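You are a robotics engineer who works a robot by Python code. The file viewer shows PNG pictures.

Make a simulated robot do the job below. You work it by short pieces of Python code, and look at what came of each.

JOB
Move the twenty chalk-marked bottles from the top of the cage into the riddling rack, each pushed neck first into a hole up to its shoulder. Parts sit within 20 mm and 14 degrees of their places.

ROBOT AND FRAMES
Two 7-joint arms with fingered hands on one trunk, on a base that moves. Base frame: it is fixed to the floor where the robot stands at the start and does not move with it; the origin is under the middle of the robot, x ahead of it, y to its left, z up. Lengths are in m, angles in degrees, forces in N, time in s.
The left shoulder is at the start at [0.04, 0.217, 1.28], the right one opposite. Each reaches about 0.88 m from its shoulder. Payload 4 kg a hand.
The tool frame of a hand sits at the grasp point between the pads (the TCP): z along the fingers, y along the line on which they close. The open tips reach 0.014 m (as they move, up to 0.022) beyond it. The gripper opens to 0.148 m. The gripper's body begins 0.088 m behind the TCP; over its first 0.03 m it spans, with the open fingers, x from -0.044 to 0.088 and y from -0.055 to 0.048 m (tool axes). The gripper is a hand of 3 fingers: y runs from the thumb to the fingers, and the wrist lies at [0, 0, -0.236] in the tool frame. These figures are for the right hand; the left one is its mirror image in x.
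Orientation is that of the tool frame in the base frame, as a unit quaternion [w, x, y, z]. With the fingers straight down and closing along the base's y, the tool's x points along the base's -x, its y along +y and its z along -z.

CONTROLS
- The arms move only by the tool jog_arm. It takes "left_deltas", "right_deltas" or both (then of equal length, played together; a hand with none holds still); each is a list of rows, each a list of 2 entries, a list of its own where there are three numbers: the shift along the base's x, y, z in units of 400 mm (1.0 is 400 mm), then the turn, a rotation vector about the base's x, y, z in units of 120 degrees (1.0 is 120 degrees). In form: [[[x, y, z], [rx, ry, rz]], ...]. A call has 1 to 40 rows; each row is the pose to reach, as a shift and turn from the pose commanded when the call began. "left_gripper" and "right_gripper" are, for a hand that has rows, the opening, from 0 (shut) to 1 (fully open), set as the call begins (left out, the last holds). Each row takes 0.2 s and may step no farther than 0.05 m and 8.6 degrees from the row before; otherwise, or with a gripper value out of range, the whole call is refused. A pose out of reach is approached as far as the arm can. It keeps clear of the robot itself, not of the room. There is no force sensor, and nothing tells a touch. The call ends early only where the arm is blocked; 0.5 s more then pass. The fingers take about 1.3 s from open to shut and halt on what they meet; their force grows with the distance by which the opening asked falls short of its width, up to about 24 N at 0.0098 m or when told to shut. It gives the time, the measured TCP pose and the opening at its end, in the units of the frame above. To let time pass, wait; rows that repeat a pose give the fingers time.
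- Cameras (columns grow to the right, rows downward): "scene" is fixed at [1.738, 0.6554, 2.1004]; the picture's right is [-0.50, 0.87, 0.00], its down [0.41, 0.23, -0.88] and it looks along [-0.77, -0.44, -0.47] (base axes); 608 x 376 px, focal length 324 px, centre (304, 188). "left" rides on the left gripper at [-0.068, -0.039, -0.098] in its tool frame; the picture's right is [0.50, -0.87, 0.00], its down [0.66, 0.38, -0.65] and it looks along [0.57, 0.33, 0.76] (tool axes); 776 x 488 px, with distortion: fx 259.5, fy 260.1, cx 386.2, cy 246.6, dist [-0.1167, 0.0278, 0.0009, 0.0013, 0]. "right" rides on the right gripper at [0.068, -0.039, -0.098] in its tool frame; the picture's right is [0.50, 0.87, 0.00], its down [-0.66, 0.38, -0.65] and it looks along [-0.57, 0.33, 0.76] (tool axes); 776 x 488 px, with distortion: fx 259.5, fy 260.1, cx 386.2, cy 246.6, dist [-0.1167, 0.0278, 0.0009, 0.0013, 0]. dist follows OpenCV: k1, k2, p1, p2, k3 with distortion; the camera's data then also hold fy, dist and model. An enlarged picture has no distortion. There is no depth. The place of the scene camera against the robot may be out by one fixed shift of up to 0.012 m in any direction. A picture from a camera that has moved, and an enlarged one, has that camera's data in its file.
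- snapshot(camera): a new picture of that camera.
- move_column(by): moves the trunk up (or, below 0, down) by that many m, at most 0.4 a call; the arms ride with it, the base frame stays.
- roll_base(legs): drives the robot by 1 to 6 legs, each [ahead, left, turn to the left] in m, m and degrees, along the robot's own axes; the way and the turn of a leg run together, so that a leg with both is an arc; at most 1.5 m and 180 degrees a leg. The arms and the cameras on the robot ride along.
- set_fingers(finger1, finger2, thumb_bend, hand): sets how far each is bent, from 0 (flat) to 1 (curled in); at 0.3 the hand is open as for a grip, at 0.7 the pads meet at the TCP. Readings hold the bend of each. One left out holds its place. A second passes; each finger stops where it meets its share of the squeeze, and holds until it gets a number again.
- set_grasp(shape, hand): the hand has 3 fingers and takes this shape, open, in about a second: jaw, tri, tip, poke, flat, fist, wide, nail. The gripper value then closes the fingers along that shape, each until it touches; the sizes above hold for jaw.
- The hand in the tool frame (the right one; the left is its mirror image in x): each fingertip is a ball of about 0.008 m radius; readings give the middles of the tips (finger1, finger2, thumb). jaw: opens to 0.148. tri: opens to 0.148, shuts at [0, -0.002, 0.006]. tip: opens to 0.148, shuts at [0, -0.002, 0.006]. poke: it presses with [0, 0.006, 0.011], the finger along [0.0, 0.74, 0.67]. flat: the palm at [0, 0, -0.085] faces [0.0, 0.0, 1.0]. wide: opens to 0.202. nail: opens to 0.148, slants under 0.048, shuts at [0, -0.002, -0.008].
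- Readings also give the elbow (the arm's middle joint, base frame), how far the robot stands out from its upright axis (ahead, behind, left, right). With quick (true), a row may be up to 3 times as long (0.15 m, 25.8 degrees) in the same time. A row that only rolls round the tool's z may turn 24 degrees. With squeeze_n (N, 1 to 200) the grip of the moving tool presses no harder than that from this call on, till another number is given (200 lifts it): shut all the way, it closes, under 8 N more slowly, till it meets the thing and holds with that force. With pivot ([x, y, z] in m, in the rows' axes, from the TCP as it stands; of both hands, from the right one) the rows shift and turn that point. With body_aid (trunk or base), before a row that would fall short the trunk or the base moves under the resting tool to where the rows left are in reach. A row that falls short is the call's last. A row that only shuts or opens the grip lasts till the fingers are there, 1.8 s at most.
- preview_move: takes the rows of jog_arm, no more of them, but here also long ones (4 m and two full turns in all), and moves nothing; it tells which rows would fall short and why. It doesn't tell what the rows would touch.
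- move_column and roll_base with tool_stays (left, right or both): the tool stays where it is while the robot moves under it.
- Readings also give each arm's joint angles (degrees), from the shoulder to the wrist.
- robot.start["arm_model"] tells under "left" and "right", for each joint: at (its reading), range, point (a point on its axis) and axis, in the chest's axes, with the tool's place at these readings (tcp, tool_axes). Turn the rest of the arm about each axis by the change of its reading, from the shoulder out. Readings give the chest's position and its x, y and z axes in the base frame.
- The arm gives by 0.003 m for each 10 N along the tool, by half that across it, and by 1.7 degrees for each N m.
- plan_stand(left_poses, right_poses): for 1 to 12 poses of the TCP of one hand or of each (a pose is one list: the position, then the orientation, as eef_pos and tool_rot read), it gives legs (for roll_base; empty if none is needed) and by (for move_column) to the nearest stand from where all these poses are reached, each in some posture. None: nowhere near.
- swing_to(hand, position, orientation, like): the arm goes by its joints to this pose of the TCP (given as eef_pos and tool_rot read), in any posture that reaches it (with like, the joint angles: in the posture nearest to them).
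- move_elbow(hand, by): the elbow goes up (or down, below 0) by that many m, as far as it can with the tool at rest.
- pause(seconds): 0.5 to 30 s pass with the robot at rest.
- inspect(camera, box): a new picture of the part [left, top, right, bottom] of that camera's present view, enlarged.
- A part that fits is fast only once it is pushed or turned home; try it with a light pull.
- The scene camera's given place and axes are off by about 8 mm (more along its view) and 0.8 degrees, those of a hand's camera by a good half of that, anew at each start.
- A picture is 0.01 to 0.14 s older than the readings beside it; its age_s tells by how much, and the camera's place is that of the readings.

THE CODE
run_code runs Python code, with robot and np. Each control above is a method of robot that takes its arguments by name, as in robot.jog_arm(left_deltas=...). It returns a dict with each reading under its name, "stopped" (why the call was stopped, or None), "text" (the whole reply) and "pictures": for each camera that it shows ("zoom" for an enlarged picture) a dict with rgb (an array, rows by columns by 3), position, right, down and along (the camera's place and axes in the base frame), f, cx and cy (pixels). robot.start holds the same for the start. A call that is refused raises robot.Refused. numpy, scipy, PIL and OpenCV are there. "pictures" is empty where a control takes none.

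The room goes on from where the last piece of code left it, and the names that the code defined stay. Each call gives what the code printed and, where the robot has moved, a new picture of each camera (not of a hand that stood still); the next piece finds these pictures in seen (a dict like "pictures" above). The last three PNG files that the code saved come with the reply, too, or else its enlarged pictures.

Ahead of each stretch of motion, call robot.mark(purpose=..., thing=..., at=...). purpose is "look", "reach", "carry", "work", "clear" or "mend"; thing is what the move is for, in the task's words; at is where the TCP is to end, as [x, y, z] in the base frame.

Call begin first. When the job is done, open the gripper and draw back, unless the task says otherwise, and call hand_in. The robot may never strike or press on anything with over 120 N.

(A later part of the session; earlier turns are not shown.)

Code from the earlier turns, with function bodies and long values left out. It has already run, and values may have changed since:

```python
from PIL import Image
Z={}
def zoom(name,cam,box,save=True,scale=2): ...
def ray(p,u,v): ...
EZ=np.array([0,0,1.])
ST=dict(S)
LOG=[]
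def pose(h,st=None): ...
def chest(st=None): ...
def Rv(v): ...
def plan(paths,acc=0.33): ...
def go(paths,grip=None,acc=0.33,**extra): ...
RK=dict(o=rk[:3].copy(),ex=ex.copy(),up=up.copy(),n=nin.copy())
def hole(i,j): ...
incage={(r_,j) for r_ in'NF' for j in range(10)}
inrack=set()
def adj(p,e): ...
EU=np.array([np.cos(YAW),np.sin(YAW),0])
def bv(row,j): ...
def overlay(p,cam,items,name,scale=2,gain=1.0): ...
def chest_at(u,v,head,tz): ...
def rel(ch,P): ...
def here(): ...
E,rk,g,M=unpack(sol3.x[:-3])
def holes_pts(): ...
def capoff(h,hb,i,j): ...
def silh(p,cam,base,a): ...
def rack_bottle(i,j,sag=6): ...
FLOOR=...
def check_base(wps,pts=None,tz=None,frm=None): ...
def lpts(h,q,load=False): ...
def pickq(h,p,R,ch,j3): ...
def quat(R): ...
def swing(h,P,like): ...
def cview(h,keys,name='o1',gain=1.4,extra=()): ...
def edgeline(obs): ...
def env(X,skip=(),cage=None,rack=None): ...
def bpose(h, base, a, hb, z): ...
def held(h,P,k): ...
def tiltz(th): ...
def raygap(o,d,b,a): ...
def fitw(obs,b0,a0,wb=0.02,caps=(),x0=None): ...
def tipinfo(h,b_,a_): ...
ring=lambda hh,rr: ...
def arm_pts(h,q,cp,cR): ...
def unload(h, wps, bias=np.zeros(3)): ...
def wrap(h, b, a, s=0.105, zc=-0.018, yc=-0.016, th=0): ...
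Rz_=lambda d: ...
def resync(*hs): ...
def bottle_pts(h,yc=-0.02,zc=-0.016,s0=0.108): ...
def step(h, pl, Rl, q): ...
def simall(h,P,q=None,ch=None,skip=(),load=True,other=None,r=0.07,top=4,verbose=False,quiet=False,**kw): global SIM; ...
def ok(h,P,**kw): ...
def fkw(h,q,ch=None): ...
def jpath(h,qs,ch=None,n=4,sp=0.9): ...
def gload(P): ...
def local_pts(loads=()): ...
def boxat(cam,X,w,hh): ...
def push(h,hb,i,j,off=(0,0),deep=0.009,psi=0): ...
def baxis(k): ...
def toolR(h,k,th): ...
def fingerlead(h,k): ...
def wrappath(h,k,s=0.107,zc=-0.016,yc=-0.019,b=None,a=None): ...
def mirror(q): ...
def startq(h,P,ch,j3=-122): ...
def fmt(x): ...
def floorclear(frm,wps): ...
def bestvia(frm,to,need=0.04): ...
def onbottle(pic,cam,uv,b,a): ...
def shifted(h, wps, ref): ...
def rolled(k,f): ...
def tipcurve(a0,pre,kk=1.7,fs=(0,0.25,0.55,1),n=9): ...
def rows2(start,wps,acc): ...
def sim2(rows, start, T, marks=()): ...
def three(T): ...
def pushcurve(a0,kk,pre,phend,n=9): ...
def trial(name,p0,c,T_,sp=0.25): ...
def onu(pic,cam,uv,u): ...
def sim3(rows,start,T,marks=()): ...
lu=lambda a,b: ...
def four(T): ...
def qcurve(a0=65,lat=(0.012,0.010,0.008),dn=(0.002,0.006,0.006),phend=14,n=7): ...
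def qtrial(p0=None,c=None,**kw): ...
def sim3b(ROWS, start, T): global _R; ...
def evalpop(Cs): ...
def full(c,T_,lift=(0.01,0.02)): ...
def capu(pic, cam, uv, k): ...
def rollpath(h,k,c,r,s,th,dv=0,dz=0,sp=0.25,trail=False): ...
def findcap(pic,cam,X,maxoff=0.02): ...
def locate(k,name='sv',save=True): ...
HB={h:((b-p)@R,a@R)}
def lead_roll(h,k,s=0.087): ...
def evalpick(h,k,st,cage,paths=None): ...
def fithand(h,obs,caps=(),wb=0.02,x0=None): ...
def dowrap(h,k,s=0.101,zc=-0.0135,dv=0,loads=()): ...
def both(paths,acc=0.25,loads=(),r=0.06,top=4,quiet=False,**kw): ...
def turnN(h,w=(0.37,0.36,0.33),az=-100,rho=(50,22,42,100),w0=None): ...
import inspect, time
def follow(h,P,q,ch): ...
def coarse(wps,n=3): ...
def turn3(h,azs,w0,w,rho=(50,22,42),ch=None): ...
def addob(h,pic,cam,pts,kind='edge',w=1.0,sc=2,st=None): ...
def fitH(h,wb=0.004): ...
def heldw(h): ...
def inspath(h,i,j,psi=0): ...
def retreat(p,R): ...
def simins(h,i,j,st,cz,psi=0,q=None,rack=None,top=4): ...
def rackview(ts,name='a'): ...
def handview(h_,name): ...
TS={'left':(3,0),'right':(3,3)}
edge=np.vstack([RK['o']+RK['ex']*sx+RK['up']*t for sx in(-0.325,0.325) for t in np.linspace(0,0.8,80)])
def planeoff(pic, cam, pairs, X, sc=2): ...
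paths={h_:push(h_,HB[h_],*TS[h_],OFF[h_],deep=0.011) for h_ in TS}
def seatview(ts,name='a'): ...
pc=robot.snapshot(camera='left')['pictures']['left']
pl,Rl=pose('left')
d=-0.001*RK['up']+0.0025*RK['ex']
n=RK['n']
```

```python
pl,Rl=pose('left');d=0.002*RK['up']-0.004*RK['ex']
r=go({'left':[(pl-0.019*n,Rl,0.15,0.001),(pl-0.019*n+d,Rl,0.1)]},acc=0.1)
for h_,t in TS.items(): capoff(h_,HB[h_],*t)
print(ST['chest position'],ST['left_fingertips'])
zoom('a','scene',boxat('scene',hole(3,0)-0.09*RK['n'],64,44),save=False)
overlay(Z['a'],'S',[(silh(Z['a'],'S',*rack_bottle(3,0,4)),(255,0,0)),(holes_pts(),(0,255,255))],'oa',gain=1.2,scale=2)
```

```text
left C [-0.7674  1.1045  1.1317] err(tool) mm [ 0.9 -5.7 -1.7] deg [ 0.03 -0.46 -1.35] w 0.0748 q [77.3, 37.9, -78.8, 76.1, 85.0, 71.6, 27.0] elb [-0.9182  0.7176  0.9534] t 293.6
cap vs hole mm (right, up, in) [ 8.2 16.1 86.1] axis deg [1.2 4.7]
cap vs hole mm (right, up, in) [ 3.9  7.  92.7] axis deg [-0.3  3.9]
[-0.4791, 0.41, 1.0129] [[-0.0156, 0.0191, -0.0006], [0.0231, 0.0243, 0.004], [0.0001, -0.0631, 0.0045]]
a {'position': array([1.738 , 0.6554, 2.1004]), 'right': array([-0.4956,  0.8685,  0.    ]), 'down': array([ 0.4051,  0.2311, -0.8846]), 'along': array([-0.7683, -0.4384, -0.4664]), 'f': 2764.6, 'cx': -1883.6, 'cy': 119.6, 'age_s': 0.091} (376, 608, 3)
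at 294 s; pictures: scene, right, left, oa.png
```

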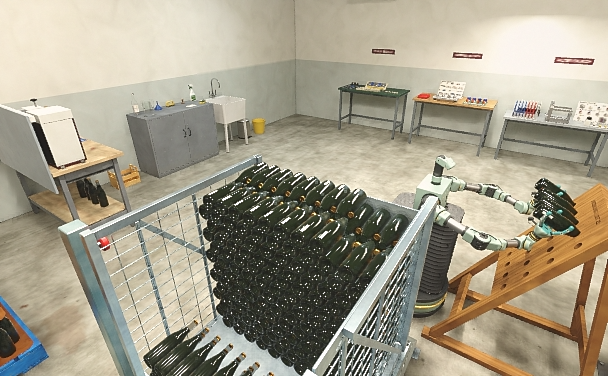

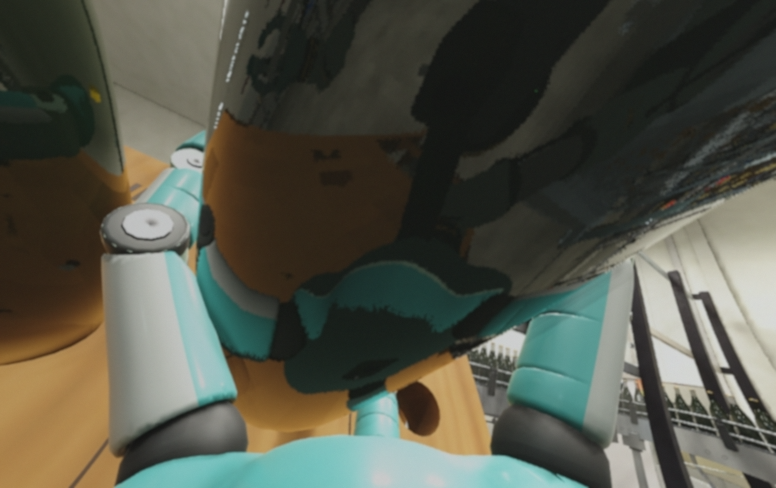

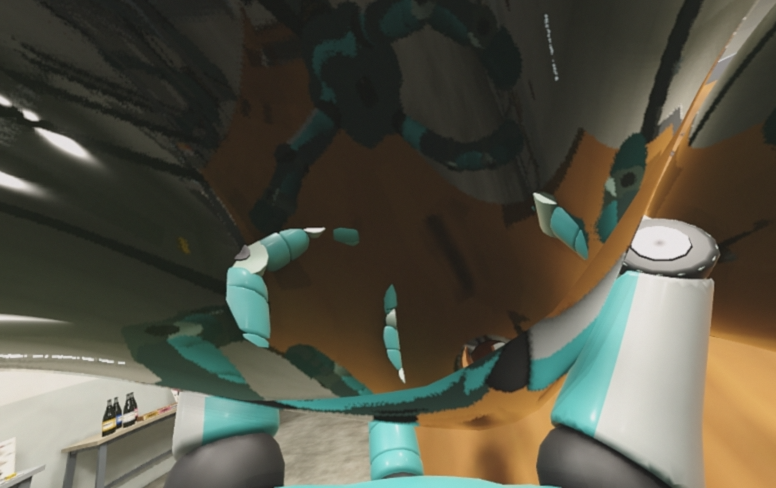

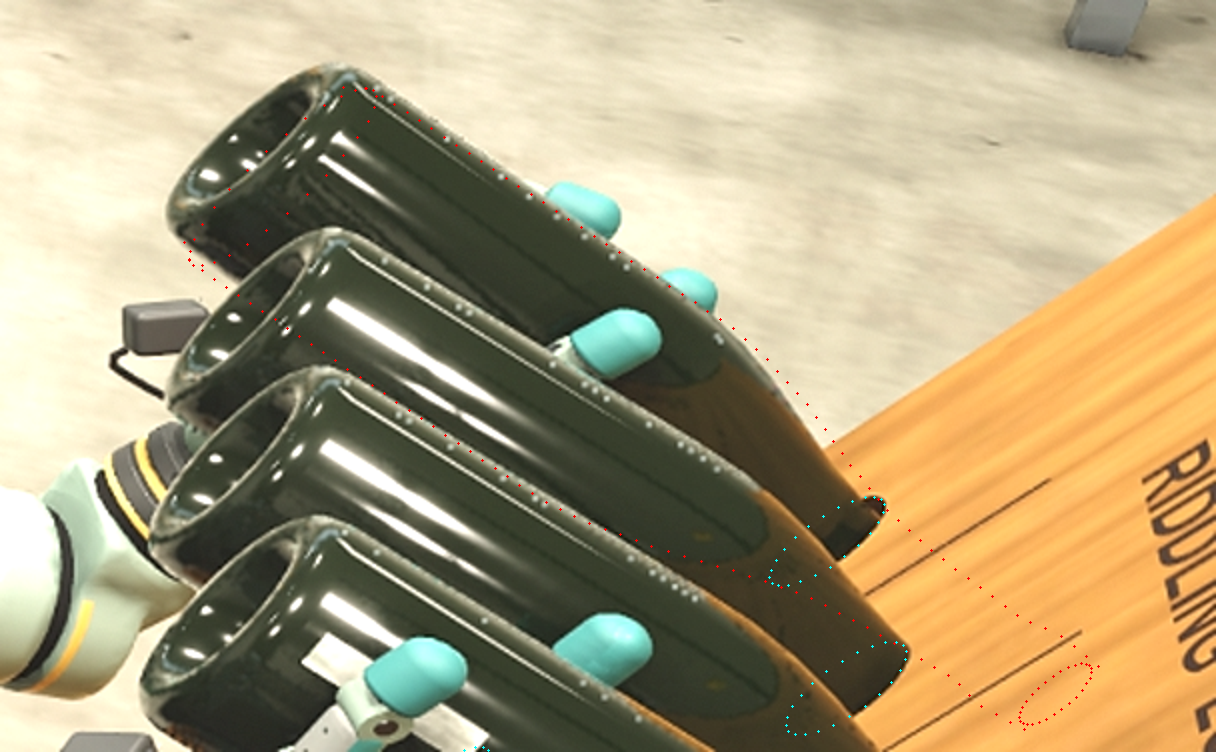

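```python
pl,Rl=pose('left');dR=Rv(RK['ex']*np.radians(2.5));print((dR@n)@RK['up'])
r=go({'left':[(pl-0.004*n+0.001*RK['up']+0.003*RK['ex'],dR@Rl,0.08)]},acc=0.1)
for h_,t in TS.items(): capoff(h_,HB[h_],*t)
print(ST['chest position'],ST['left_fingertips'])
zoom('a','scene',boxat('scene',hole(3,0)-0.09*RK['n'],64,44),save=False)
overlay(Z['a'],'S',[(silh(Z['a'],'S',*rack_bottle(3,0,4)),(255,0,0)),(holes_pts(),(0,255,255))],'oa',gain=1.2,scale=2)
```

```text
0.04361938736533596
left C [-0.7656  1.1036  1.1324] err(tool) mm [ 3.7 -4.5 -2.3] deg [-0.03  0.17 -1.09] w 0.0752 q [76.9, 37.1, -78.6, 75.0, 82.3, 73.1, 27.6] elb [-0.9132  0.7205  0.9501] t 295.0
cap vs hole mm (right, up, in) [ 9.1 22.8 85.1] axis deg [0.9 6.6]
cap vs hole mm (right, up, in) [ 3.6  6.8 92.8] axis deg [-0.3  3.8]
[-0.4794, 0.4105, 1.0129] [[-0.0161, 0.0178, 0.0003], [0.0219, 0.025, 0.0031], [0.0001, -0.0631, 0.0045]]
a {'position': array([1.738 , 0.6554, 2.1004]), 'right': array([-0.4956,  0.8685,  0.    ]), 'down': array([ 0.4051,  0.2311, -0.8846]), 'along': array([-0.7683, -0.4384, -0.4664]), 'f': 2764.6, 'cx': -1883.6, 'cy': 119.6, 'age_s': 0.072} (376, 608, 3)
at 295 s; pictures: scene, oa.png
```

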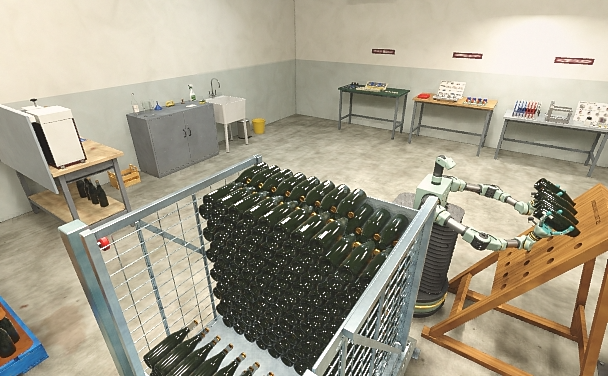

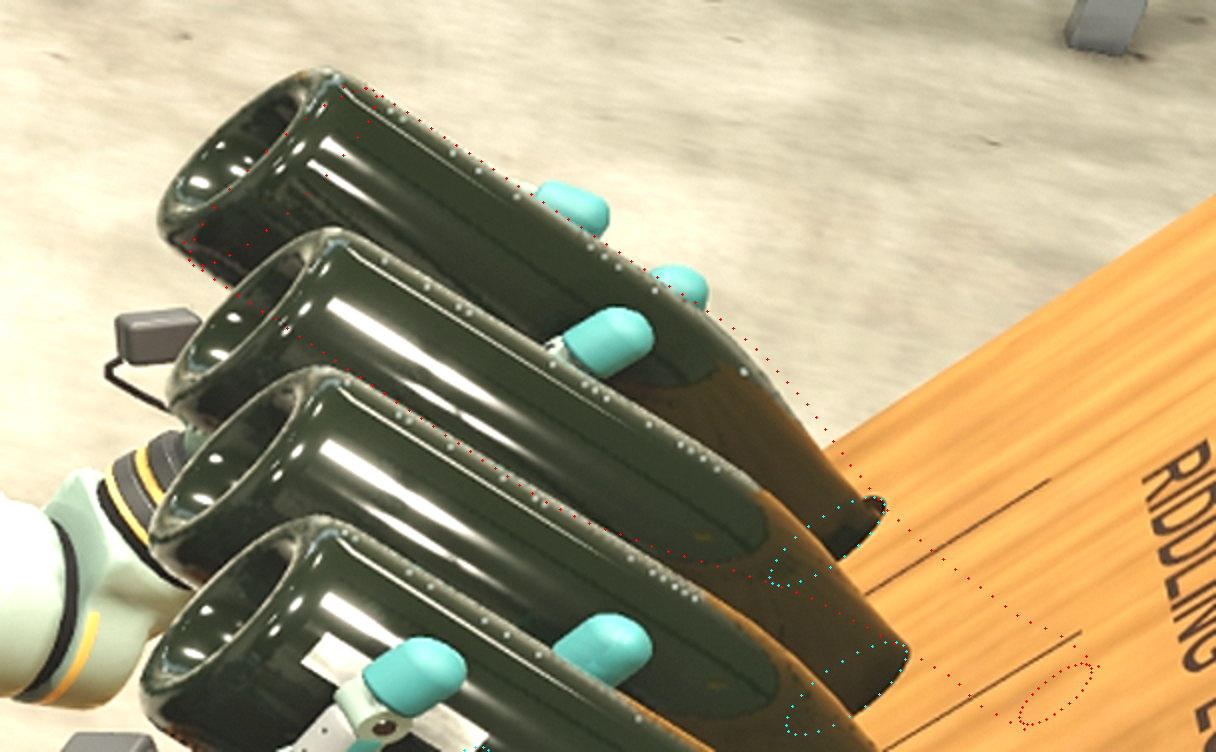

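```python
zoom('b','scene',[420,230,608,376],save=False)
c=adj(Z['b'],E['S']);fw=np.cross(EZ,RK['ex'])
def onex(c,uv,ex,sc=3):
    o,d=ray(c,uv[0]/sc,uv[1]/sc);X=o+d*(ex-(o-RK['o'])@RK['ex'])/(d@RK['ex']);Y=X-hole(3,2);return np.round([Y@fw,X[2]],3)
print('far leg, inner face front edge',[onex(c,uv,-0.275) for uv in[(1655,252),(1610,500),(1570,700)]])
print('far leg, inner face rear edge',[onex(c,uv,-0.275) for uv in[(1732,212),(1645,590)]])
print('far leg, outer front edge',[onex(c,uv,-0.325) for uv in[(1637,260),(1535,760)]])
print('near leg',[onex(c,uv,0.275) for uv in[(1820,225),(1700,720),(1610,1120)]],[onex(c,uv,0.325) for uv in[(1824,330),(1640,1120)]],[onex(c,uv,0.325) for uv in[(1824,700),(1720,1120)]])
for s in(0.083,0.094):
    Y=hole(3,0)+s*n;print(s,(Y-hole(3,2))@fw,Y[2])
print('board top',((RK['o']+0.8*RK['up'])-hole(3,2))@fw)
```

```text
b {'position': array([1.738 , 0.6554, 2.1004]), 'right': array([-0.4956,  0.8685,  0.    ]), 'down': array([ 0.4051,  0.2311, -0.8846]), 'along': array([-0.7683, -0.4384, -0.4664]), 'f': 833.2, 'cx': -174.9, 'cy': -108.2, 'age_s': 0.072} (376, 608, 3)
far leg, inner face front edge [array([0.192, 0.662]), array([0.243, 0.4  ]), array([0.285, 0.17 ])]
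far leg, inner face rear edge [array([0.225, 0.721]), array([0.294, 0.318])]
far leg, outer front edge [array([0.196, 0.62 ]), array([0.298, 0.047])]
near leg [array([0.122, 1.037]), array([0.193, 0.624]), array([0.264, 0.231])] [array([0.134, 0.992]), array([0.26 , 0.292])] [array([0.226, 0.715]), array([0.297, 0.324])]
0.083 0.07184252430951305 1.010994093043967
0.094 0.08136382271197866 1.0054854746390305
board top 0.16025071723451817
at 295 s; pictures: 345_zoom.png
```

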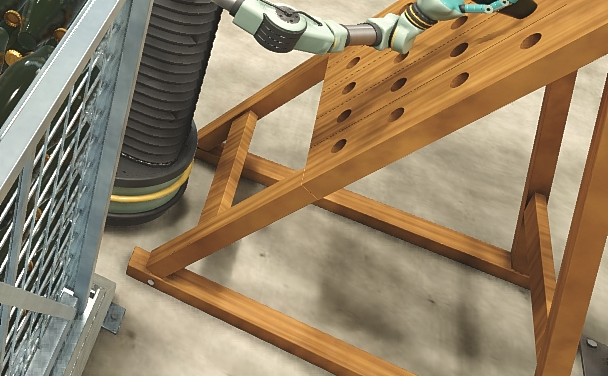

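```python
pl,Rl=pose('left')
r=go({'left':[(pl+0.006*RK['ex'],Rl,0.08)]},acc=0.1)
for h_,t in TS.items(): capoff(h_,HB[h_],*t)
print(ST['chest position'],ST['left_fingertips'])
zoom('a','scene',boxat('scene',hole(3,0)-0.09*RK['n'],64,44),save=False)
overlay(Z['a'],'S',[(silh(Z['a'],'S',*rack_bottle(3,0,4)),(255,0,0)),(holes_pts(),(0,255,255))],'oa',gain=1.2,scale=2)
pc=robot.snapshot(camera='left')['pictures']['left'];Z['c']=pc
overlay(pc,'L',[(silh(pc,'L',*heldw('left')),(255,0,0)),(silh(pc,'L',*rack_bottle(3,1)),(255,0,255)),(holes_pts(),(0,255,255)),(edge,(0,0,255))],'ob',gain=1.3,scale=2)
```

```text
left C [-0.7631  1.1032  1.1358] err(tool) mm [ 1.3 -1.   0.2] deg [-0.    0.15 -0.65] w 0.0752 q [77.0, 36.8, -78.3, 75.2, 82.5, 73.0, 26.3] elb [-0.9088  0.72    0.9534] t 296.5
cap vs hole mm (right, up, in) [10.  25.6 83.3] axis deg [0.5 6.6]
cap vs hole mm (right, up, in) [ 2.9  8.  93.2] axis deg [-0.4  3.9]
[-0.4796, 0.4105, 1.0129] [[-0.0184, 0.0182, 0.001], [0.0204, 0.0263, 0.0033], [-0.0001, -0.0613, 0.004]]
a {'position': array([1.738 , 0.6554, 2.1004]), 'right': array([-0.4956,  0.8685,  0.    ]), 'down': array([ 0.4051,  0.2311, -0.8846]), 'along': array([-0.7683, -0.4384, -0.4664]), 'f': 2764.6, 'cx': -1883.6, 'cy': 119.6, 'age_s': 0.064} (376, 608, 3)
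at 296 s; pictures: scene, left, oa.png, ob.png
```

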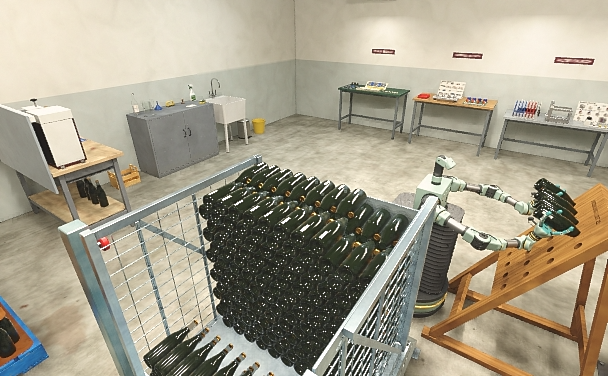

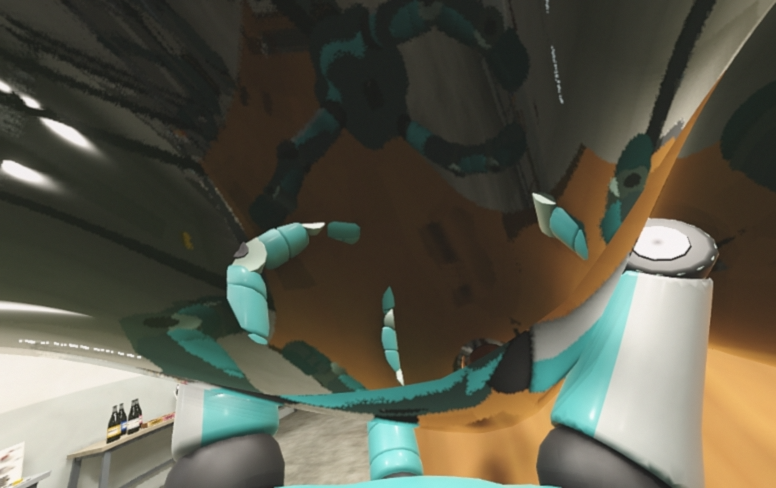

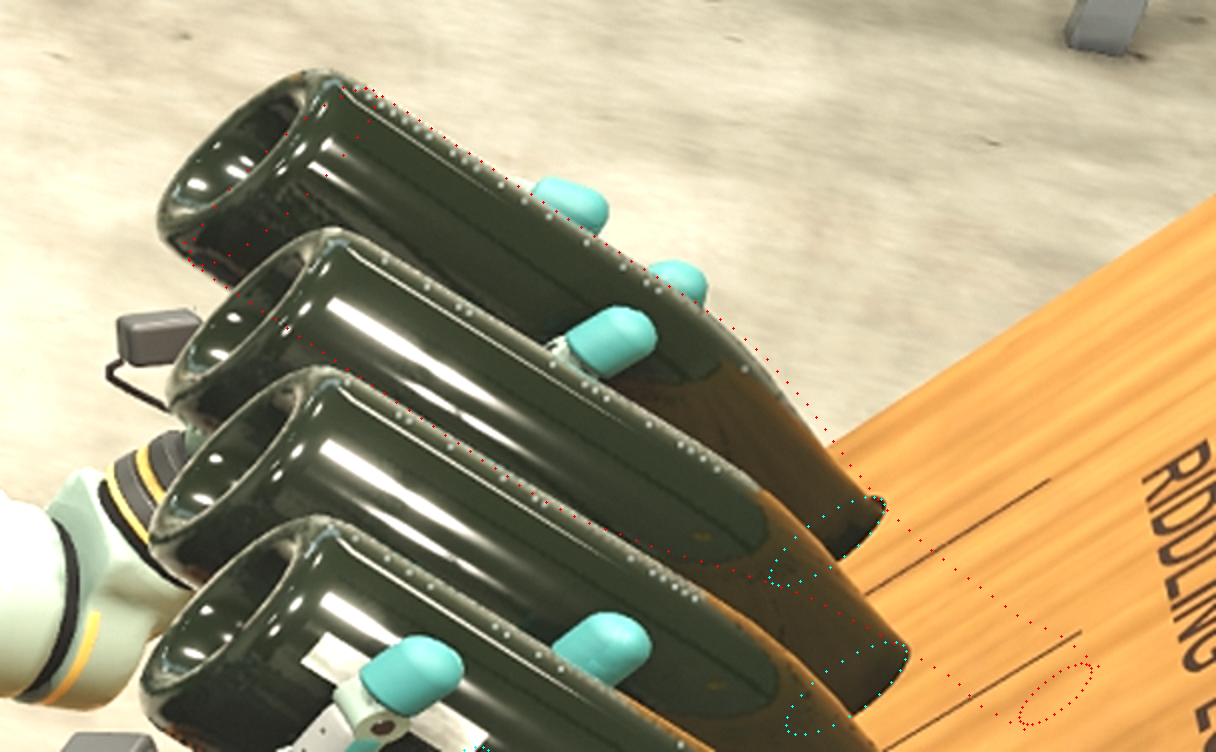

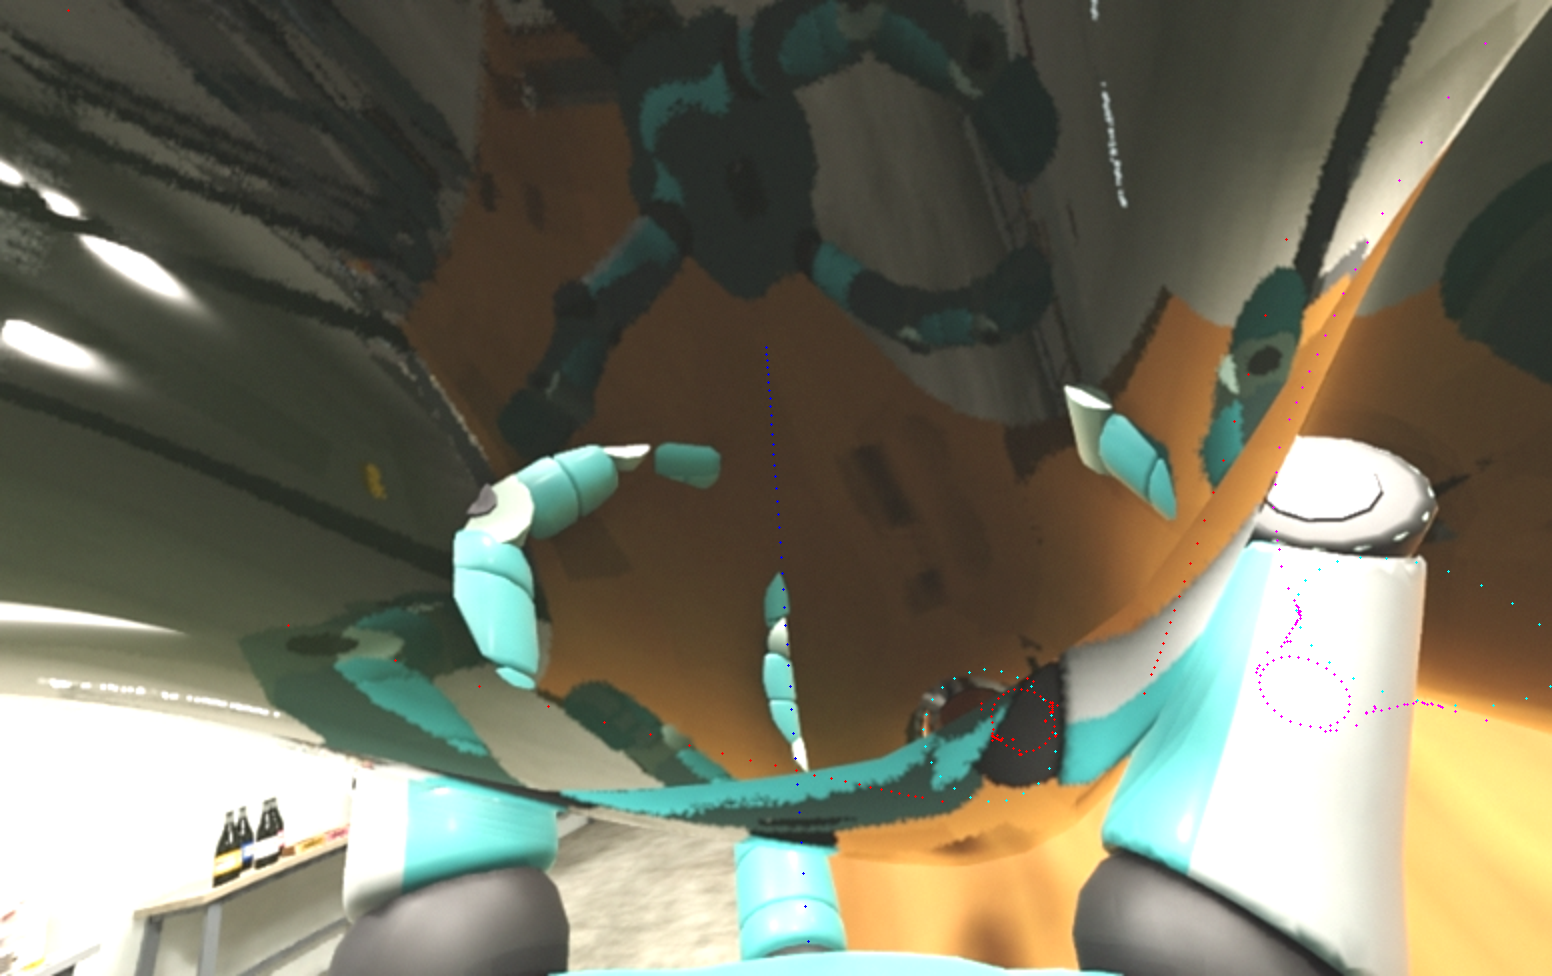

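```python
pl,Rl=pose('left');d=0.003*RK['ex']
robot.mark(purpose='work',thing='bottle 3 into the rack',at=[float(x) for x in pl+d+0.014*n])
r=go({'left':[(pl+d,Rl,0.08,0.001),(pl+d+0.022*n+0.001*RK['ex'],Rl,0.1)]},acc=0.1)
for h_,t in TS.items(): capoff(h_,HB[h_],*t)
print(ST['chest position'],ST['left_fingertips'])
zoom('a','scene',boxat('scene',hole(3,0)-0.09*RK['n'],64,44),save=False)
overlay(Z['a'],'S',[(silh(Z['a'],'S',*rack_bottle(3,0,4)),(255,0,0)),(holes_pts(),(0,255,255))],'oa',gain=1.2,scale=2)
```

```text
left C [-0.7596  1.1183  1.1262] err(tool) mm [-2.7 -0.6 -0.9] deg [ 0.    0.   -0.65] w 0.075 q [77.5, 33.8, -79.5, 68.8, 80.6, 73.4, 30.3] elb [-0.8888  0.7307  0.9476] t 298.2
cap vs hole mm (right, up, in) [ 13.6  25.4 101.2] axis deg [0.5 6.7]
cap vs hole mm (right, up, in) [ 2.8  7.5 92.3] axis deg [-0.4  4. ]
[-0.4794, 0.4109, 1.0104] [[-0.0186, 0.0183, 0.0009], [0.0208, 0.0264, 0.0042], [-0.0003, -0.0618, 0.005]]
a {'position': array([1.738 , 0.6554, 2.1004]), 'right': array([-0.4956,  0.8685,  0.    ]), 'down': array([ 0.4051,  0.2311, -0.8846]), 'along': array([-0.7683, -0.4384, -0.4664]), 'f': 2764.6, 'cx': -1883.6, 'cy': 119.6, 'age_s': 0.068} (376, 608, 3)
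at 298 s; pictures: scene, left, oa.png
```

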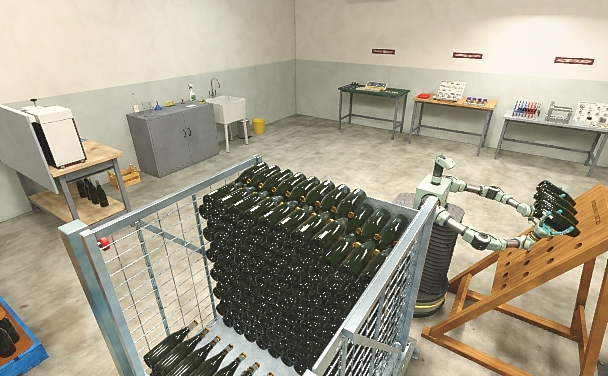

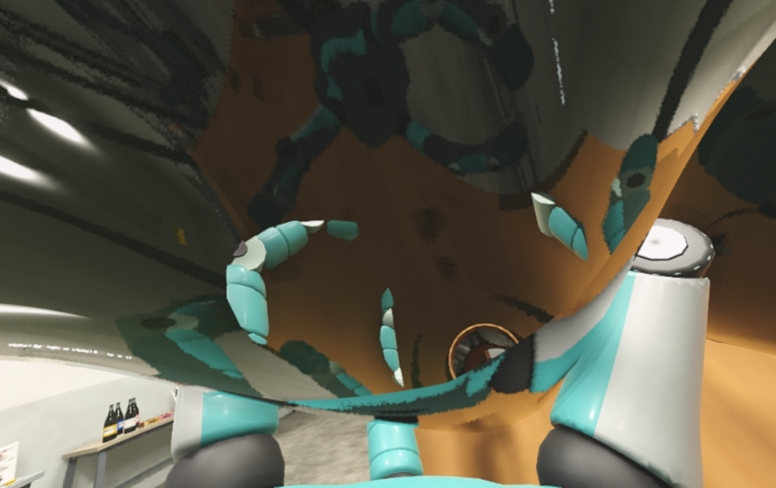

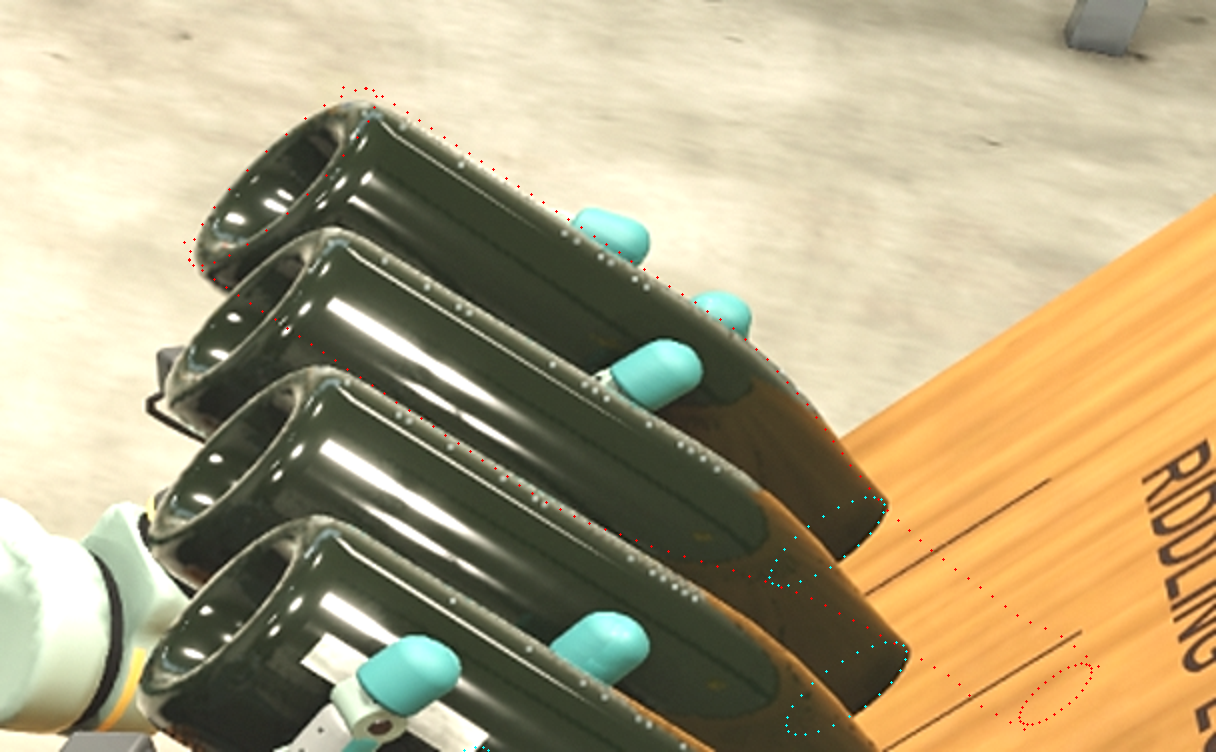

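```python
inrack|={(3,0),(3,3)}
for L in LOG:
    if L['clock']>150 and L['clock']<262: print(L['clock'],np.round(L['robot x, y, heading'],2).tolist(),round(L['chest position'][2],3),np.round(L['left_joint angles']).astype(int).tolist(),np.round(L['right_joint angles']).astype(int).tolist(),L['left_gripper_width'],L['right_gripper_width'])
print(incage,[ (k,round(bv(*k),3)) for k in sorted(incage)])
```

```text
155.8 [-0.48, 0.41, 86.3] 1.333 [122, 48, -66, 91, 80, 33, 49] [148, 36, -106, 85, -106, 150, 80] 0.0824 0.1481
160.3 [-0.48, 0.41, 86.3] 1.014 [122, 48, -66, 92, 80, 33, 48] [148, 36, -106, 85, -106, 149, 80] 0.0824 0.1481
164.2 [-0.48, 0.41, 86.3] 1.012 [72, 30, -70, 99, 82, 79, -5] [148, 36, -106, 85, -106, 149, 80] 0.0824 0.1481
167.9 [-0.48, 0.4, 86.3] 1.009 [76, 16, -78, 56, 68, 83, 27] [148, 36, -107, 84, -106, 150, 79] 0.0784 0.1481
169.0 [-0.48, 0.41, 86.3] 1.009 [76, 16, -77, 55, 67, 84, 26] [149, 36, -107, 84, -106, 150, 79] 0.1264 0.1481
172.3 [-0.48, 0.41, 86.3] 1.011 [60, 33, -72, 107, 66, 89, -9] [148, 36, -107, 84, -106, 149, 80] 0.142 0.1481
180.1 [-0.48, 0.41, 86.3] 1.012 [140, 43, -114, 57, -119, 149, -106] [148, 36, -107, 84, -106, 149, 80] 0.1154 0.1481
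184.5 [-0.48, 0.41, 86.3] 1.332 [140, 43, -113, 57, -120, 149, -106] [148, 36, -106, 85, -106, 149, 80] 0.1154 0.1481
191.8 [-0.03, 0.13, -34.2] 1.333 [140, 43, -113, 57, -120, 150, -106] [148, 36, -106, 85, -106, 149, 80] 0.1154 0.1481
192.7 [-0.03, 0.13, -34.1] 1.333 [144, 41, -123, 57, -108, 142, -103] [148, 36, -107, 84, -106, 149, 80] 0.1154 0.1481
197.8 [-0.03, 0.13, -34.1] 1.333 [132, 56, -130, 38, -110, 130, -128] [148, 36, -107, 84, -106, 149, 80] 0.1164 0.1481
200.7 [-0.03, 0.13, -34.2] 1.332 [122, 48, -112, 53, -108, 122, -97] [148, 36, -106, 85, -106, 149, 80] 0.1147 0.1481
202.4 [-0.03, 0.13, -34.1] 1.332 [127, 48, -117, 47, -109, 128, -107] [148, 36, -107, 84, -106, 149, 80] 0.1154 0.1481
205.1 [-0.03, 0.13, -34.1] 1.333 [131, 57, -127, 39, -113, 131, -128] [148, 36, -107, 84, -106, 149, 80] 0.1185 0.1481
209.4 [-0.03, 0.13, -34.1] 1.333 [127, 47, -122, 33, -109, 132, -123] [148, 36, -107, 84, -106, 149, 80] 0.1082 0.1481
213.7 [-0.03, 0.13, -34.1] 1.333 [128, 48, -122, 37, -110, 131, -120] [148, 36, -107, 84, -106, 149, 79] 0.1142 0.1481
217.6 [-0.03, 0.13, -34.1] 1.331 [127, 53, -127, 29, -111, 133, -135] [148, 36, -107, 84, -106, 149, 80] 0.1086 0.1481
223.8 [-0.03, 0.13, -34.1] 1.331 [132, 51, -127, 35, -112, 135, -128] [148, 36, -107, 84, -106, 149, 80] 0.1065 0.1481
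226.3 [-0.03, 0.13, -34.1] 1.331 [130, 63, -127, 57, -118, 122, -112] [148, 36, -107, 84, -106, 149, 80] 0.1446 0.1481
229.3 [-0.03, 0.13, -34.1] 1.331 [130, 63, -127, 58, -118, 122, -112] [148, 36, -107, 84, -106, 149, 80] 0.1083 0.1481
230.2 [-0.03, 0.13, -34.1] 1.332 [130, 62, -127, 57, -118, 123, -112] [148, 36, -106, 85, -106, 149, 80] 0.0845 0.1481
239.5 [-0.03, 0.13, -34.1] 1.332 [123, 47, -67, 90, 79, 33, 50] [158, 36, -121, 97, -110, 160, 99] 0.0786 0.1047
243.7 [-0.1, 0.14, 26.0] 1.332 [123, 47, -67, 90, 79, 33, 51] [158, 36, -121, 97, -111, 160, 99] 0.0785 0.1047
249.6 [-0.1, 0.14, 26.0] 1.332 [123, 47, -67, 90, 80, 33, 50] [127, 8, -105, 71, -103, 134, 129] 0.0785 0.1071
252.1 [-0.1, 0.14, 26.0] 1.333 [123, 47, -67, 90, 80, 33, 50] [112, 12, -96, 78, -107, 115, 148] 0.0785 0.1441
254.3 [-0.1, 0.14, 26.0] 1.333 [123, 47, -67, 90, 80, 33, 50] [112, 12, -96, 78, -107, 115, 148] 0.0785 0.1071
255.3 [-0.1, 0.14, 26.0] 1.333 [123, 47, -67, 90, 80, 33, 50] [112, 12, -96, 78, -107, 115, 148] 0.0785 0.1036
257.9 [-0.1, 0.14, 26.0] 1.334 [123, 47, -67, 91, 80, 33, 50] [115, 12, -96, 76, -106, 117, 145] 0.0785 0.0849
{('N', 0), ('N', 6), ('N', 3), ('F', 3), ('F', 0), ('F', 6), ('N', 2), ('N', 5), ('F', 5), ('F', 2), ('N', 1), ('N', 4), ('N', 7), ('F', 1), ('F', 4), ('F', 7)} [(('F', 0), -0.446), (('F', 1), -0.352), (('F', 2), -0.258), (('F', 3), -0.164), (('F', 4), -0.07), (('F', 5), 0.025), (('F', 6), 0.119), (('F', 7), 0.212), (('N', 0), -0.493), (('N', 1), -0.399), (('N', 2), -0.305), (('N', 3), -0.211), (('N', 4), -0.117), (('N', 5), -0.023), (('N', 6), 0.071), (('N', 7), 0.165)]
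at 298 s; pictures: none, as the robot has not moved
```

```python
t0=time.time();SC={}
def cage_at(k):
    j=k[1];return [c for c in [(r_,i) for r_ in'FN' for i in range(8)] if c[1]<j or c==k or (k[0]=='F' and c==('N',j))]
for j in(7,6,5,4):
    k=('F',j)
    for hd in(-20,-30,-40,-50):
        row=[]
        for v in(0.13,0.07,0.0,-0.06,-0.12,-0.18):
            if not -0.25<bv(*k)-v-0.0<0.3: row.append('.');continue
            x=evalpick('left',k,(-0.036,v,hd),cage_at(k));SC[k,hd,v]=x;row.append(fmt(x))
        print(k,hd,' | '.join(row))
print(time.time()-t0)
```

```text
('F', 7) -20    -    |    -    |    -    |    -    | . | .
('F', 7) -30 J4 40 m19 gate 0.042 J7 -104 | J4 40 m18 gate 0.042 J7 -113 | J4 29 m17 N7 0.037 J7 -127 |    -    | . | .
('F', 7) -40 J4 56 m14 railL 0.011 J7 -108 | J4 52 m13 railL 0.025 J7 -121 | J4 43 m10 N7 0.012 J7 -138 | J4 25 m6 N7 -0.001 J7 -151 | . | .
('F', 7) -50    -    |    -    |    -    |    -    | . | .
('F', 6) -20    -    |    -    |    -    |    -    |    -    |    -   
('F', 6) -30    -    | J4 35 m18 gate 0.042 J7 -99 | J4 42 m18 gate 0.042 J7 -109 | J4 36 m18 gate 0.041 J7 -120 | J4 19 m16 N6 0.029 J7 -133 |    -   
('F', 6) -40 J4 47 m16 gate 0.032 J7 -91 | J4 54 m15 gate 0.029 J7 -101 | J4 54 m14 gate 0.026 J7 -116 | J4 49 m12 N6 0.018 J7 -130 | J4 37 m7 N6 0.009 J7 -144 |    -   
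('F', 6) -50 J4 60 m12 gate 0.021 J7 -102 | J4 65 m2 gate 0.016 J7 -120 |    -    |    -    |    -    |    -   
('F', 5) -20    -    |    -    |    -    |    -    |    -    |    -   
('F', 5) -30    -    |    -    | J4 30 m19 gate 0.042 J7 -97 | J4 40 m18 gate 0.042 J7 -104 | J4 40 m18 gate 0.042 J7 -113 | J4 31 m18 N5 0.038 J7 -125
('F', 5) -40    -    | J4 40 m17 gate 0.033 J7 -87 | J4 51 m16 gate 0.030 J7 -97 | J4 56 m14 gate 0.028 J7 -108 | J4 52 m13 gate 0.025 J7 -122 | J4 45 m11 N5 0.012 J7 -136
('F', 5) -50 J4 46 m16 gate 0.024 J7 -83 | J4 56 m13 gate 0.024 J7 -93 | J4 63 m8 gate 0.018 J7 -112 |    -    |    -    |    -   
('F', 4) -20    -    |    -    |    -    |    -    |    -    |    -   
('F', 4) -30    -    |    -    |    -    |    -    | J4 36 m18 gate 0.042 J7 -99 | J4 42 m18 gate 0.042 J7 -108
('F', 4) -40    -    |    -    | J4 34 m18 gate 0.034 J7 -85 | J4 47 m16 gate 0.032 J7 -92 | J4 54 m15 gate 0.029 J7 -101 | J4 55 m14 gate 0.027 J7 -114
('F', 4) -50    -    | J4 38 m17 gate 0.024 J7 -79 | J4 53 m14 gate 0.024 J7 -88 | J4 60 m12 gate 0.021 J7 -102 | J4 65 m2 gate 0.015 J7 -120 |    -   
42.15839385986328
at 298 s; pictures: none, as the robot has not moved
```

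```python
t0=time.time()
for j,vs in((7,(0.13,0.07)),(6,(0.13,0.07,0.0)),(5,(0.07,0.0,-0.06,-0.12)),(4,(0.0,-0.06,-0.12,-0.18)),(3,(-0.06,-0.12,-0.18)),(1,(-0.18,)),(0,(-0.18,))):
    k=('N',j)
    for u,hd in((-0.036,-30),(-0.036,-15),(-0.036,0),(-0.06,10),(-0.09,20)):
        print(k,u,hd,' | '.join('%.2f: '%v+fmt(evalpick('right',k,(u,v,hd),cage_at(k))) for v in vs))
print(time.time()-t0)
```

```text
('N', 7) -0.036 -30 0.13:    -    | 0.07:    -   
('N', 7) -0.036 -15 0.13:    -    | 0.07:    -   
('N', 7) -0.036 0 0.13: J4 73 m9 body 0.026 J7 135 | 0.07: J4 57 m0 body 0.012 J7 132
('N', 7) -0.06 10 0.13: J4 78 m20 body 0.042 J7 140 | 0.07: J4 63 m9 body 0.026 J7 136
('N', 7) -0.09 20 0.13: J4 82 m23 body 0.067 J7 143 | 0.07: J4 68 m20 body 0.045 J7 139
('N', 6) -0.036 -30 0.13:    -    | 0.07:    -    | 0.00:    -   
('N', 6) -0.036 -15 0.13: J4 78 m10 body 0.028 J7 126 | 0.07: J4 66 m1 body 0.015 J7 124 | 0.00:    -   
('N', 6) -0.036 0 0.13: J4 91 m23 body 0.054 J7 139 | 0.07: J4 80 m15 body 0.034 J7 137 | 0.00: J4 64 m3 body 0.017 J7 133
('N', 6) -0.06 10 0.13: J4 95 m23 body 0.078 J7 143 | 0.07: J4 85 m24 body 0.053 J7 142 | 0.00: J4 69 m14 body 0.031 J7 138
('N', 6) -0.09 20 0.13: J4 98 m22 N4 0.088 J7 145 | 0.07: J4 88 m22 body 0.083 J7 145 | 0.00: J4 74 m24 body 0.053 J7 141
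('N', 5) -0.036 -30 0.07: J4 70 m1 body 0.015 J7 113 | 0.00:    -    | -0.06:    -    | -0.12:    -   
('N', 5) -0.036 -15 0.07: J4 83 m15 body 0.035 J7 126 | 0.00: J4 72 m5 body 0.021 J7 125 | -0.06:    -    | -0.12:    -   
('N', 5) -0.036 0 0.07: J4 96 m22 body 0.066 J7 139 | 0.00: J4 85 m19 body 0.041 J7 137 | -0.06: J4 73 m9 body 0.026 J7 135 | -0.12:    -   
('N', 5) -0.06 10 0.07: J4 99 m23 body 0.093 J7 143 | 0.00: J4 89 m23 body 0.062 J7 142 | -0.06: J4 77 m19 body 0.041 J7 140 | -0.12: J4 62 m9 body 0.026 J7 135
('N', 5) -0.09 20 0.07: J4 102 m23 N4 0.081 J7 143 | 0.00: J4 92 m21 body 0.092 J7 145 | -0.06: J4 82 m23 body 0.066 J7 143 | -0.12: J4 68 m20 body 0.044 J7 139
('N', 4) -0.036 -30 0.00: J4 74 m4 body 0.020 J7 113 | -0.06:    -    | -0.12:    -    | -0.18:    -   
('N', 4) -0.036 -15 0.00: J4 86 m19 body 0.041 J7 126 | -0.06: J4 78 m10 body 0.028 J7 126 | -0.12: J4 66 m1 body 0.014 J7 124 | -0.18:    -   
('N', 4) -0.036 0 0.00: J4 99 m22 body 0.075 J7 138 | -0.06: J4 90 m23 body 0.053 J7 139 | -0.12: J4 80 m15 body 0.034 J7 137 | -0.18: J4 66 m5 body 0.020 J7 133
('N', 4) -0.06 10 0.00: J4 102 m23 N3 0.101 J7 142 | -0.06: J4 94 m23 body 0.076 J7 143 | -0.12: J4 84 m24 body 0.053 J7 141 | -0.18: J4 71 m15 body 0.033 J7 138
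('N', 4) -0.09 20 0.00: J4 105 m22 N3 0.073 J7 142 | -0.06: J4 97 m22 N2 0.088 J7 145 | -0.12: J4 88 m22 body 0.082 J7 145 | -0.18: J4 76 m24 body 0.056 J7 141
('N', 3) -0.036 -30 -0.06: J4 78 m9 body 0.027 J7 112 | -0.12: J4 70 m1 body 0.014 J7 113 | -0.18:    -   
('N', 3) -0.036 -15 -0.06: J4 90 m24 body 0.051 J7 125 | -0.12: J4 83 m15 body 0.035 J7 126 | -0.18: J4 73 m6 body 0.023 J7 125
('N', 3) -0.036 0 -0.06: J4 102 m24 body 0.091 J7 138 | -0.12: J4 95 m22 body 0.065 J7 139 | -0.18: J4 86 m20 body 0.044 J7 138
('N', 3) -0.06 10 -0.06: J4 106 m23 N2 0.091 J7 140 | -0.12: J4 99 m23 body 0.092 J7 143 | -0.18: J4 90 m23 body 0.066 J7 143
('N', 3) -0.09 20 -0.06: J4 108 m19 N2 0.059 J7 138 | -0.12: J4 102 m23 N2 0.081 J7 143 | -0.18: J4 94 m21 N1 0.093 J7 145
('N', 1) -0.036 -30 -0.18: J4 83 m18 body 0.040 J7 108
('N', 1) -0.036 -15 -0.18: J4 96 m27 body 0.077 J7 122
('N', 1) -0.036 0 -0.18: J4 108 m24 railR 0.068 J7 132
('N', 1) -0.06 10 -0.18: J4 111 m21 railR 0.045 J7 132
('N', 1) -0.09 20 -0.18: J4 112 m5 railR 0.030 J7 130
('N', 0) -0.036 -30 -0.18: J4 83 m25 body 0.065 J7 101
('N', 0) -0.036 -15 -0.18: J4 98 m26 railR 0.090 J7 112
('N', 0) -0.036 0 -0.18: J4 109 m22 railR 0.031 J7 117
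('N', 0) -0.06 10 -0.18: J4 111 m5 railR 0.022 J7 117
('N', 0) -0.09 20 -0.18:    -   
27.404136419296265
at 298 s; pictures: none, as the robot has not moved
```

```python
t0=time.time()
for j in(3,2,1,0):
    k=('F',j)
    for hd in(-35,-42,-50,-60,-70,-80):
        print(k,hd,' | '.join('%.2f,%.2f: '%(u,v)+fmt(evalpick('left',k,(u,v,hd),cage_at(k))) for u,v in((-0.036,-0.18),(-0.06,-0.18),(-0.036,-0.12))))
print(time.time()-t0,FLOOR)
```

```text
('F', 3) -35 -0.04,-0.18: J4 42 m17 gate 0.037 J7 -94 | -0.06,-0.18: J4 18 m20 gate 0.044 J7 -101 | -0.04,-0.12: J4 27 m19 gate 0.037 J7 -88
('F', 3) -42 -0.04,-0.18: J4 53 m15 gate 0.028 J7 -97 | -0.06,-0.18: J4 41 m16 gate 0.035 J7 -101 | -0.04,-0.12: J4 45 m16 gate 0.031 J7 -88
('F', 3) -50 -0.04,-0.18: J4 63 m9 gate 0.019 J7 -109 | -0.06,-0.18: J4 53 m12 gate 0.024 J7 -110 | -0.04,-0.12: J4 57 m13 gate 0.024 J7 -94
('F', 3) -60 -0.04,-0.18:    -    | -0.06,-0.18:    -    | -0.04,-0.12:    -   
('F', 3) -70 -0.04,-0.18:    -    | -0.06,-0.18:    -    | -0.04,-0.12:    -   
('F', 3) -80 -0.04,-0.18:    -    | -0.06,-0.18: J4 63 m2 N3 0.018 J7 -155 | -0.04,-0.12:    -   
('F', 2) -35 -0.04,-0.18:    -    | -0.06,-0.18:    -    | -0.04,-0.12:    -   
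('F', 2) -42 -0.04,-0.18: J4 37 m17 gate 0.033 J7 -84 | -0.06,-0.18:    -    | -0.04,-0.12:    -   
('F', 2) -50 -0.04,-0.18: J4 52 m15 gate 0.024 J7 -87 | -0.06,-0.18: J4 39 m15 gate 0.029 J7 -91 | -0.04,-0.12: J4 38 m16 gate 0.024 J7 -79
('F', 2) -60 -0.04,-0.18:    -    | -0.06,-0.18: J4 54 m5 gate 0.017 J7 -108 | -0.04,-0.12: J4 54 m13 gate 0.014 J7 -90
('F', 2) -70 -0.04,-0.18:    -    | -0.06,-0.18:    -    | -0.04,-0.12:    -   
('F', 2) -80 -0.04,-0.18: J4 74 m0 gate 0.008 J7 -96 | -0.06,-0.18:    -    | -0.04,-0.12: J4 69 m2 gate 0.008 J7 -97
('F', 1) -35 -0.04,-0.18:    -    | -0.06,-0.18:    -    | -0.04,-0.12:    -   
('F', 1) -42 -0.04,-0.18:    -    | -0.06,-0.18:    -    | -0.04,-0.12:    -   
('F', 1) -50 -0.04,-0.18: J4 23 m18 gate 0.024 J7 -77 | -0.06,-0.18:    -    | -0.04,-0.12:    -   
('F', 1) -60 -0.04,-0.18: J4 47 m14 gate 0.014 J7 -82 | -0.06,-0.18: J4 33 m15 gate 0.025 J7 -86 | -0.04,-0.12: J4 24 m16 gate 0.014 J7 -75
('F', 1) -70 -0.04,-0.18:    -    | -0.06,-0.18:    -    | -0.04,-0.12: J4 46 m10 gate 0.010 J7 -88
('F', 1) -80 -0.04,-0.18:    -    | -0.06,-0.18:    -    | -0.04,-0.12:    -   
('F', 0) -35 -0.04,-0.18:    -    | -0.06,-0.18:    -    | -0.04,-0.12:    -   
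('F', 0) -42 -0.04,-0.18:    -    | -0.06,-0.18:    -    | -0.04,-0.12:    -   
('F', 0) -50 -0.04,-0.18:    -    | -0.06,-0.18:    -    | -0.04,-0.12:    -   
('F', 0) -60 -0.04,-0.18:    -    | -0.06,-0.18:    -    | -0.04,-0.12:    -   
('F', 0) -70 -0.04,-0.18: J4 35 m13 gate 0.010 J7 -80 | -0.06,-0.18:    -    | -0.04,-0.12:    -   
('F', 0) -80 -0.04,-0.18: J4 49 m0 gate 0.008 J7 -94 | -0.06,-0.18:    -    | -0.04,-0.12: J4 26 m6 gate 0.008 J7 -89
20.67815065383911 {'footR': ([-0.238, 0.562], [-0.16, 1.6]), 'footL': ([-0.835, 0.562], [-0.757, 1.6]), 'bar': ([-0.8, 0.69], [-0.2, 0.8]), 'outL': ([-0.075, 0.455], [1.4, 0.57]), 'outR': ([-0.075, -0.6], [1.4, -0.5])}
at 298 s; pictures: none, as the robot has not moved
```

```python
def hover(h,k,dz=0.11,du=0.10):
    app,rl=lead_roll(h,k);return app[0][0]+dz*EZ-du*EU*(1 if k[0]=='F' else 0.3),app[0][1]
def ready(h,k,st,j3=-122,**kw):
    ch=chest_at(*st,0.053);return startq(h,hover(h,k,**kw),ch,j3)
stF=(-0.036,0.10,-30);stN=(-0.09,0.135,20)
qL=ready('left',('F',7),stF);print(np.degrees(qL).round())
for dz in(0.05,0.08,0.11):
    qR=ready('right',('N',7),stN,dz=dz,j3=-115);print(dz,np.degrees(qR).round())
def ptsq(ql,qr,loads=()): return np.vstack([lpts('left',ql,'left' in loads),lpts('right',qr,'right' in loads)])
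qR=ready('right',('N',7),stN,dz=0.11,j3=-115)
via=bestvia(here(),stF);print(via);check_base(via,ptsq(qL,qR),0.053)
qCL=np.radians([123,47,-67,90,79,33,50])
v2=bestvia(stF,stN);print(v2);check_base(v2,ptsq(qCL,qR,('left',)),0.053,frm=stF)
print(np.round(rel(chest_at(*stN,0.053),hover('right',('N',7)))[0],3),np.round(rel(chest_at(*stF,0.053),hover('left',('F',7)))[0],3))
```

```text
[ 142.   40. -123.   60.  -93.  127.  -87.]
0.05 [ 147.   26. -117.  101.  -89.  129.  124.]
0.08 [ 148.   25. -114.   96.  -95.  139.  117.]
0.11 [ 149.   24. -114.   90. -100.  147.  107.]
[(np.float64(-0.19999999999999973), np.float64(0.07), np.float64(77.12665309796515)), (-0.036, 0.1, -30)]
base path [('column-gate', (0.025, 23)), ('footR', (0.04, 1)), ('outL', (0.052, 19)), ('gate', (0.061, 23)), ('bar', (0.062, 0))]
[(-0.09, 0.135, 20)]
base path [('column-gate', (0.028, 0)), ('railL', (0.039, 4)), ('outL', (0.044, 11)), ('gate', (0.057, 0)), ('lowN', (0.104, 0))]
[ 0.36  -0.178  0.122] [0.508 0.34  0.121]
at 298 s; pictures: none, as the robot has not moved
```

```python
def retpath(h,qh,n=7,out=0.0,via=()):
    p,R=pose(h);sg=-1 if h=='left' else 1;ex=RK['ex']*sg;up,nn=RK['up'],RK['n']
    w=[(p-0.012*up+out*0.4*ex-0.002*nn,R,0.1,0.003),(p-0.095*up-0.012*nn+out*ex,R,0.6,0.04),(p-0.12*up-0.16*nn+0.02*ex,R,1,0.06)]
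    Q=follow(h,coarse([(p,R)]+w),np.radians(ST[h+'_joint angles']),chest())
    return w+jpath(h,[Q[-1],*via,qh],n=n,sp=1.0)
paths={'left':retpath('left',qL,out=0.006),'right':retpath('right',qR)}
for h_ in paths:
    P=plan({h_:paths[h_]},0.3)[h_];simall(h_,P[6:],q=follow(h_,P[:6],np.radians(ST[h_+'_joint angles']),chest())[-1],load=False,r=0.075,top=6)
    print([np.round(np.degrees(q)).astype(int).tolist() for q in SIM['Q'][::5]])
```

```text
Traceback (most recent call last):
  File "code186", line 6, in <module>
    paths={'left':retpath('left',qL,out=0.006),'right':retpath('right',qR)}
                  ~~~~~~~^^^^^^^^^^^^^^^^^^^^^
  File "code186", line 2, in retpath
    p,R=pose(h);sg=-1 if h=='left' else 1;ex=RK['ex']*sg;up,nn=RK['up'],RK['n']
        ~~~~^^^
  File "code15", line 5, in pose
    return np.array(st[h+'_eef_pos']),qR(st[h+'_tool_rot']).as_matrix()
                                      ~~^^^^^^^^^^^^^^^^^^^
TypeError: 'numpy.ndarray' object is not callable
at 298 s; pictures: none, as the robot has not moved
```

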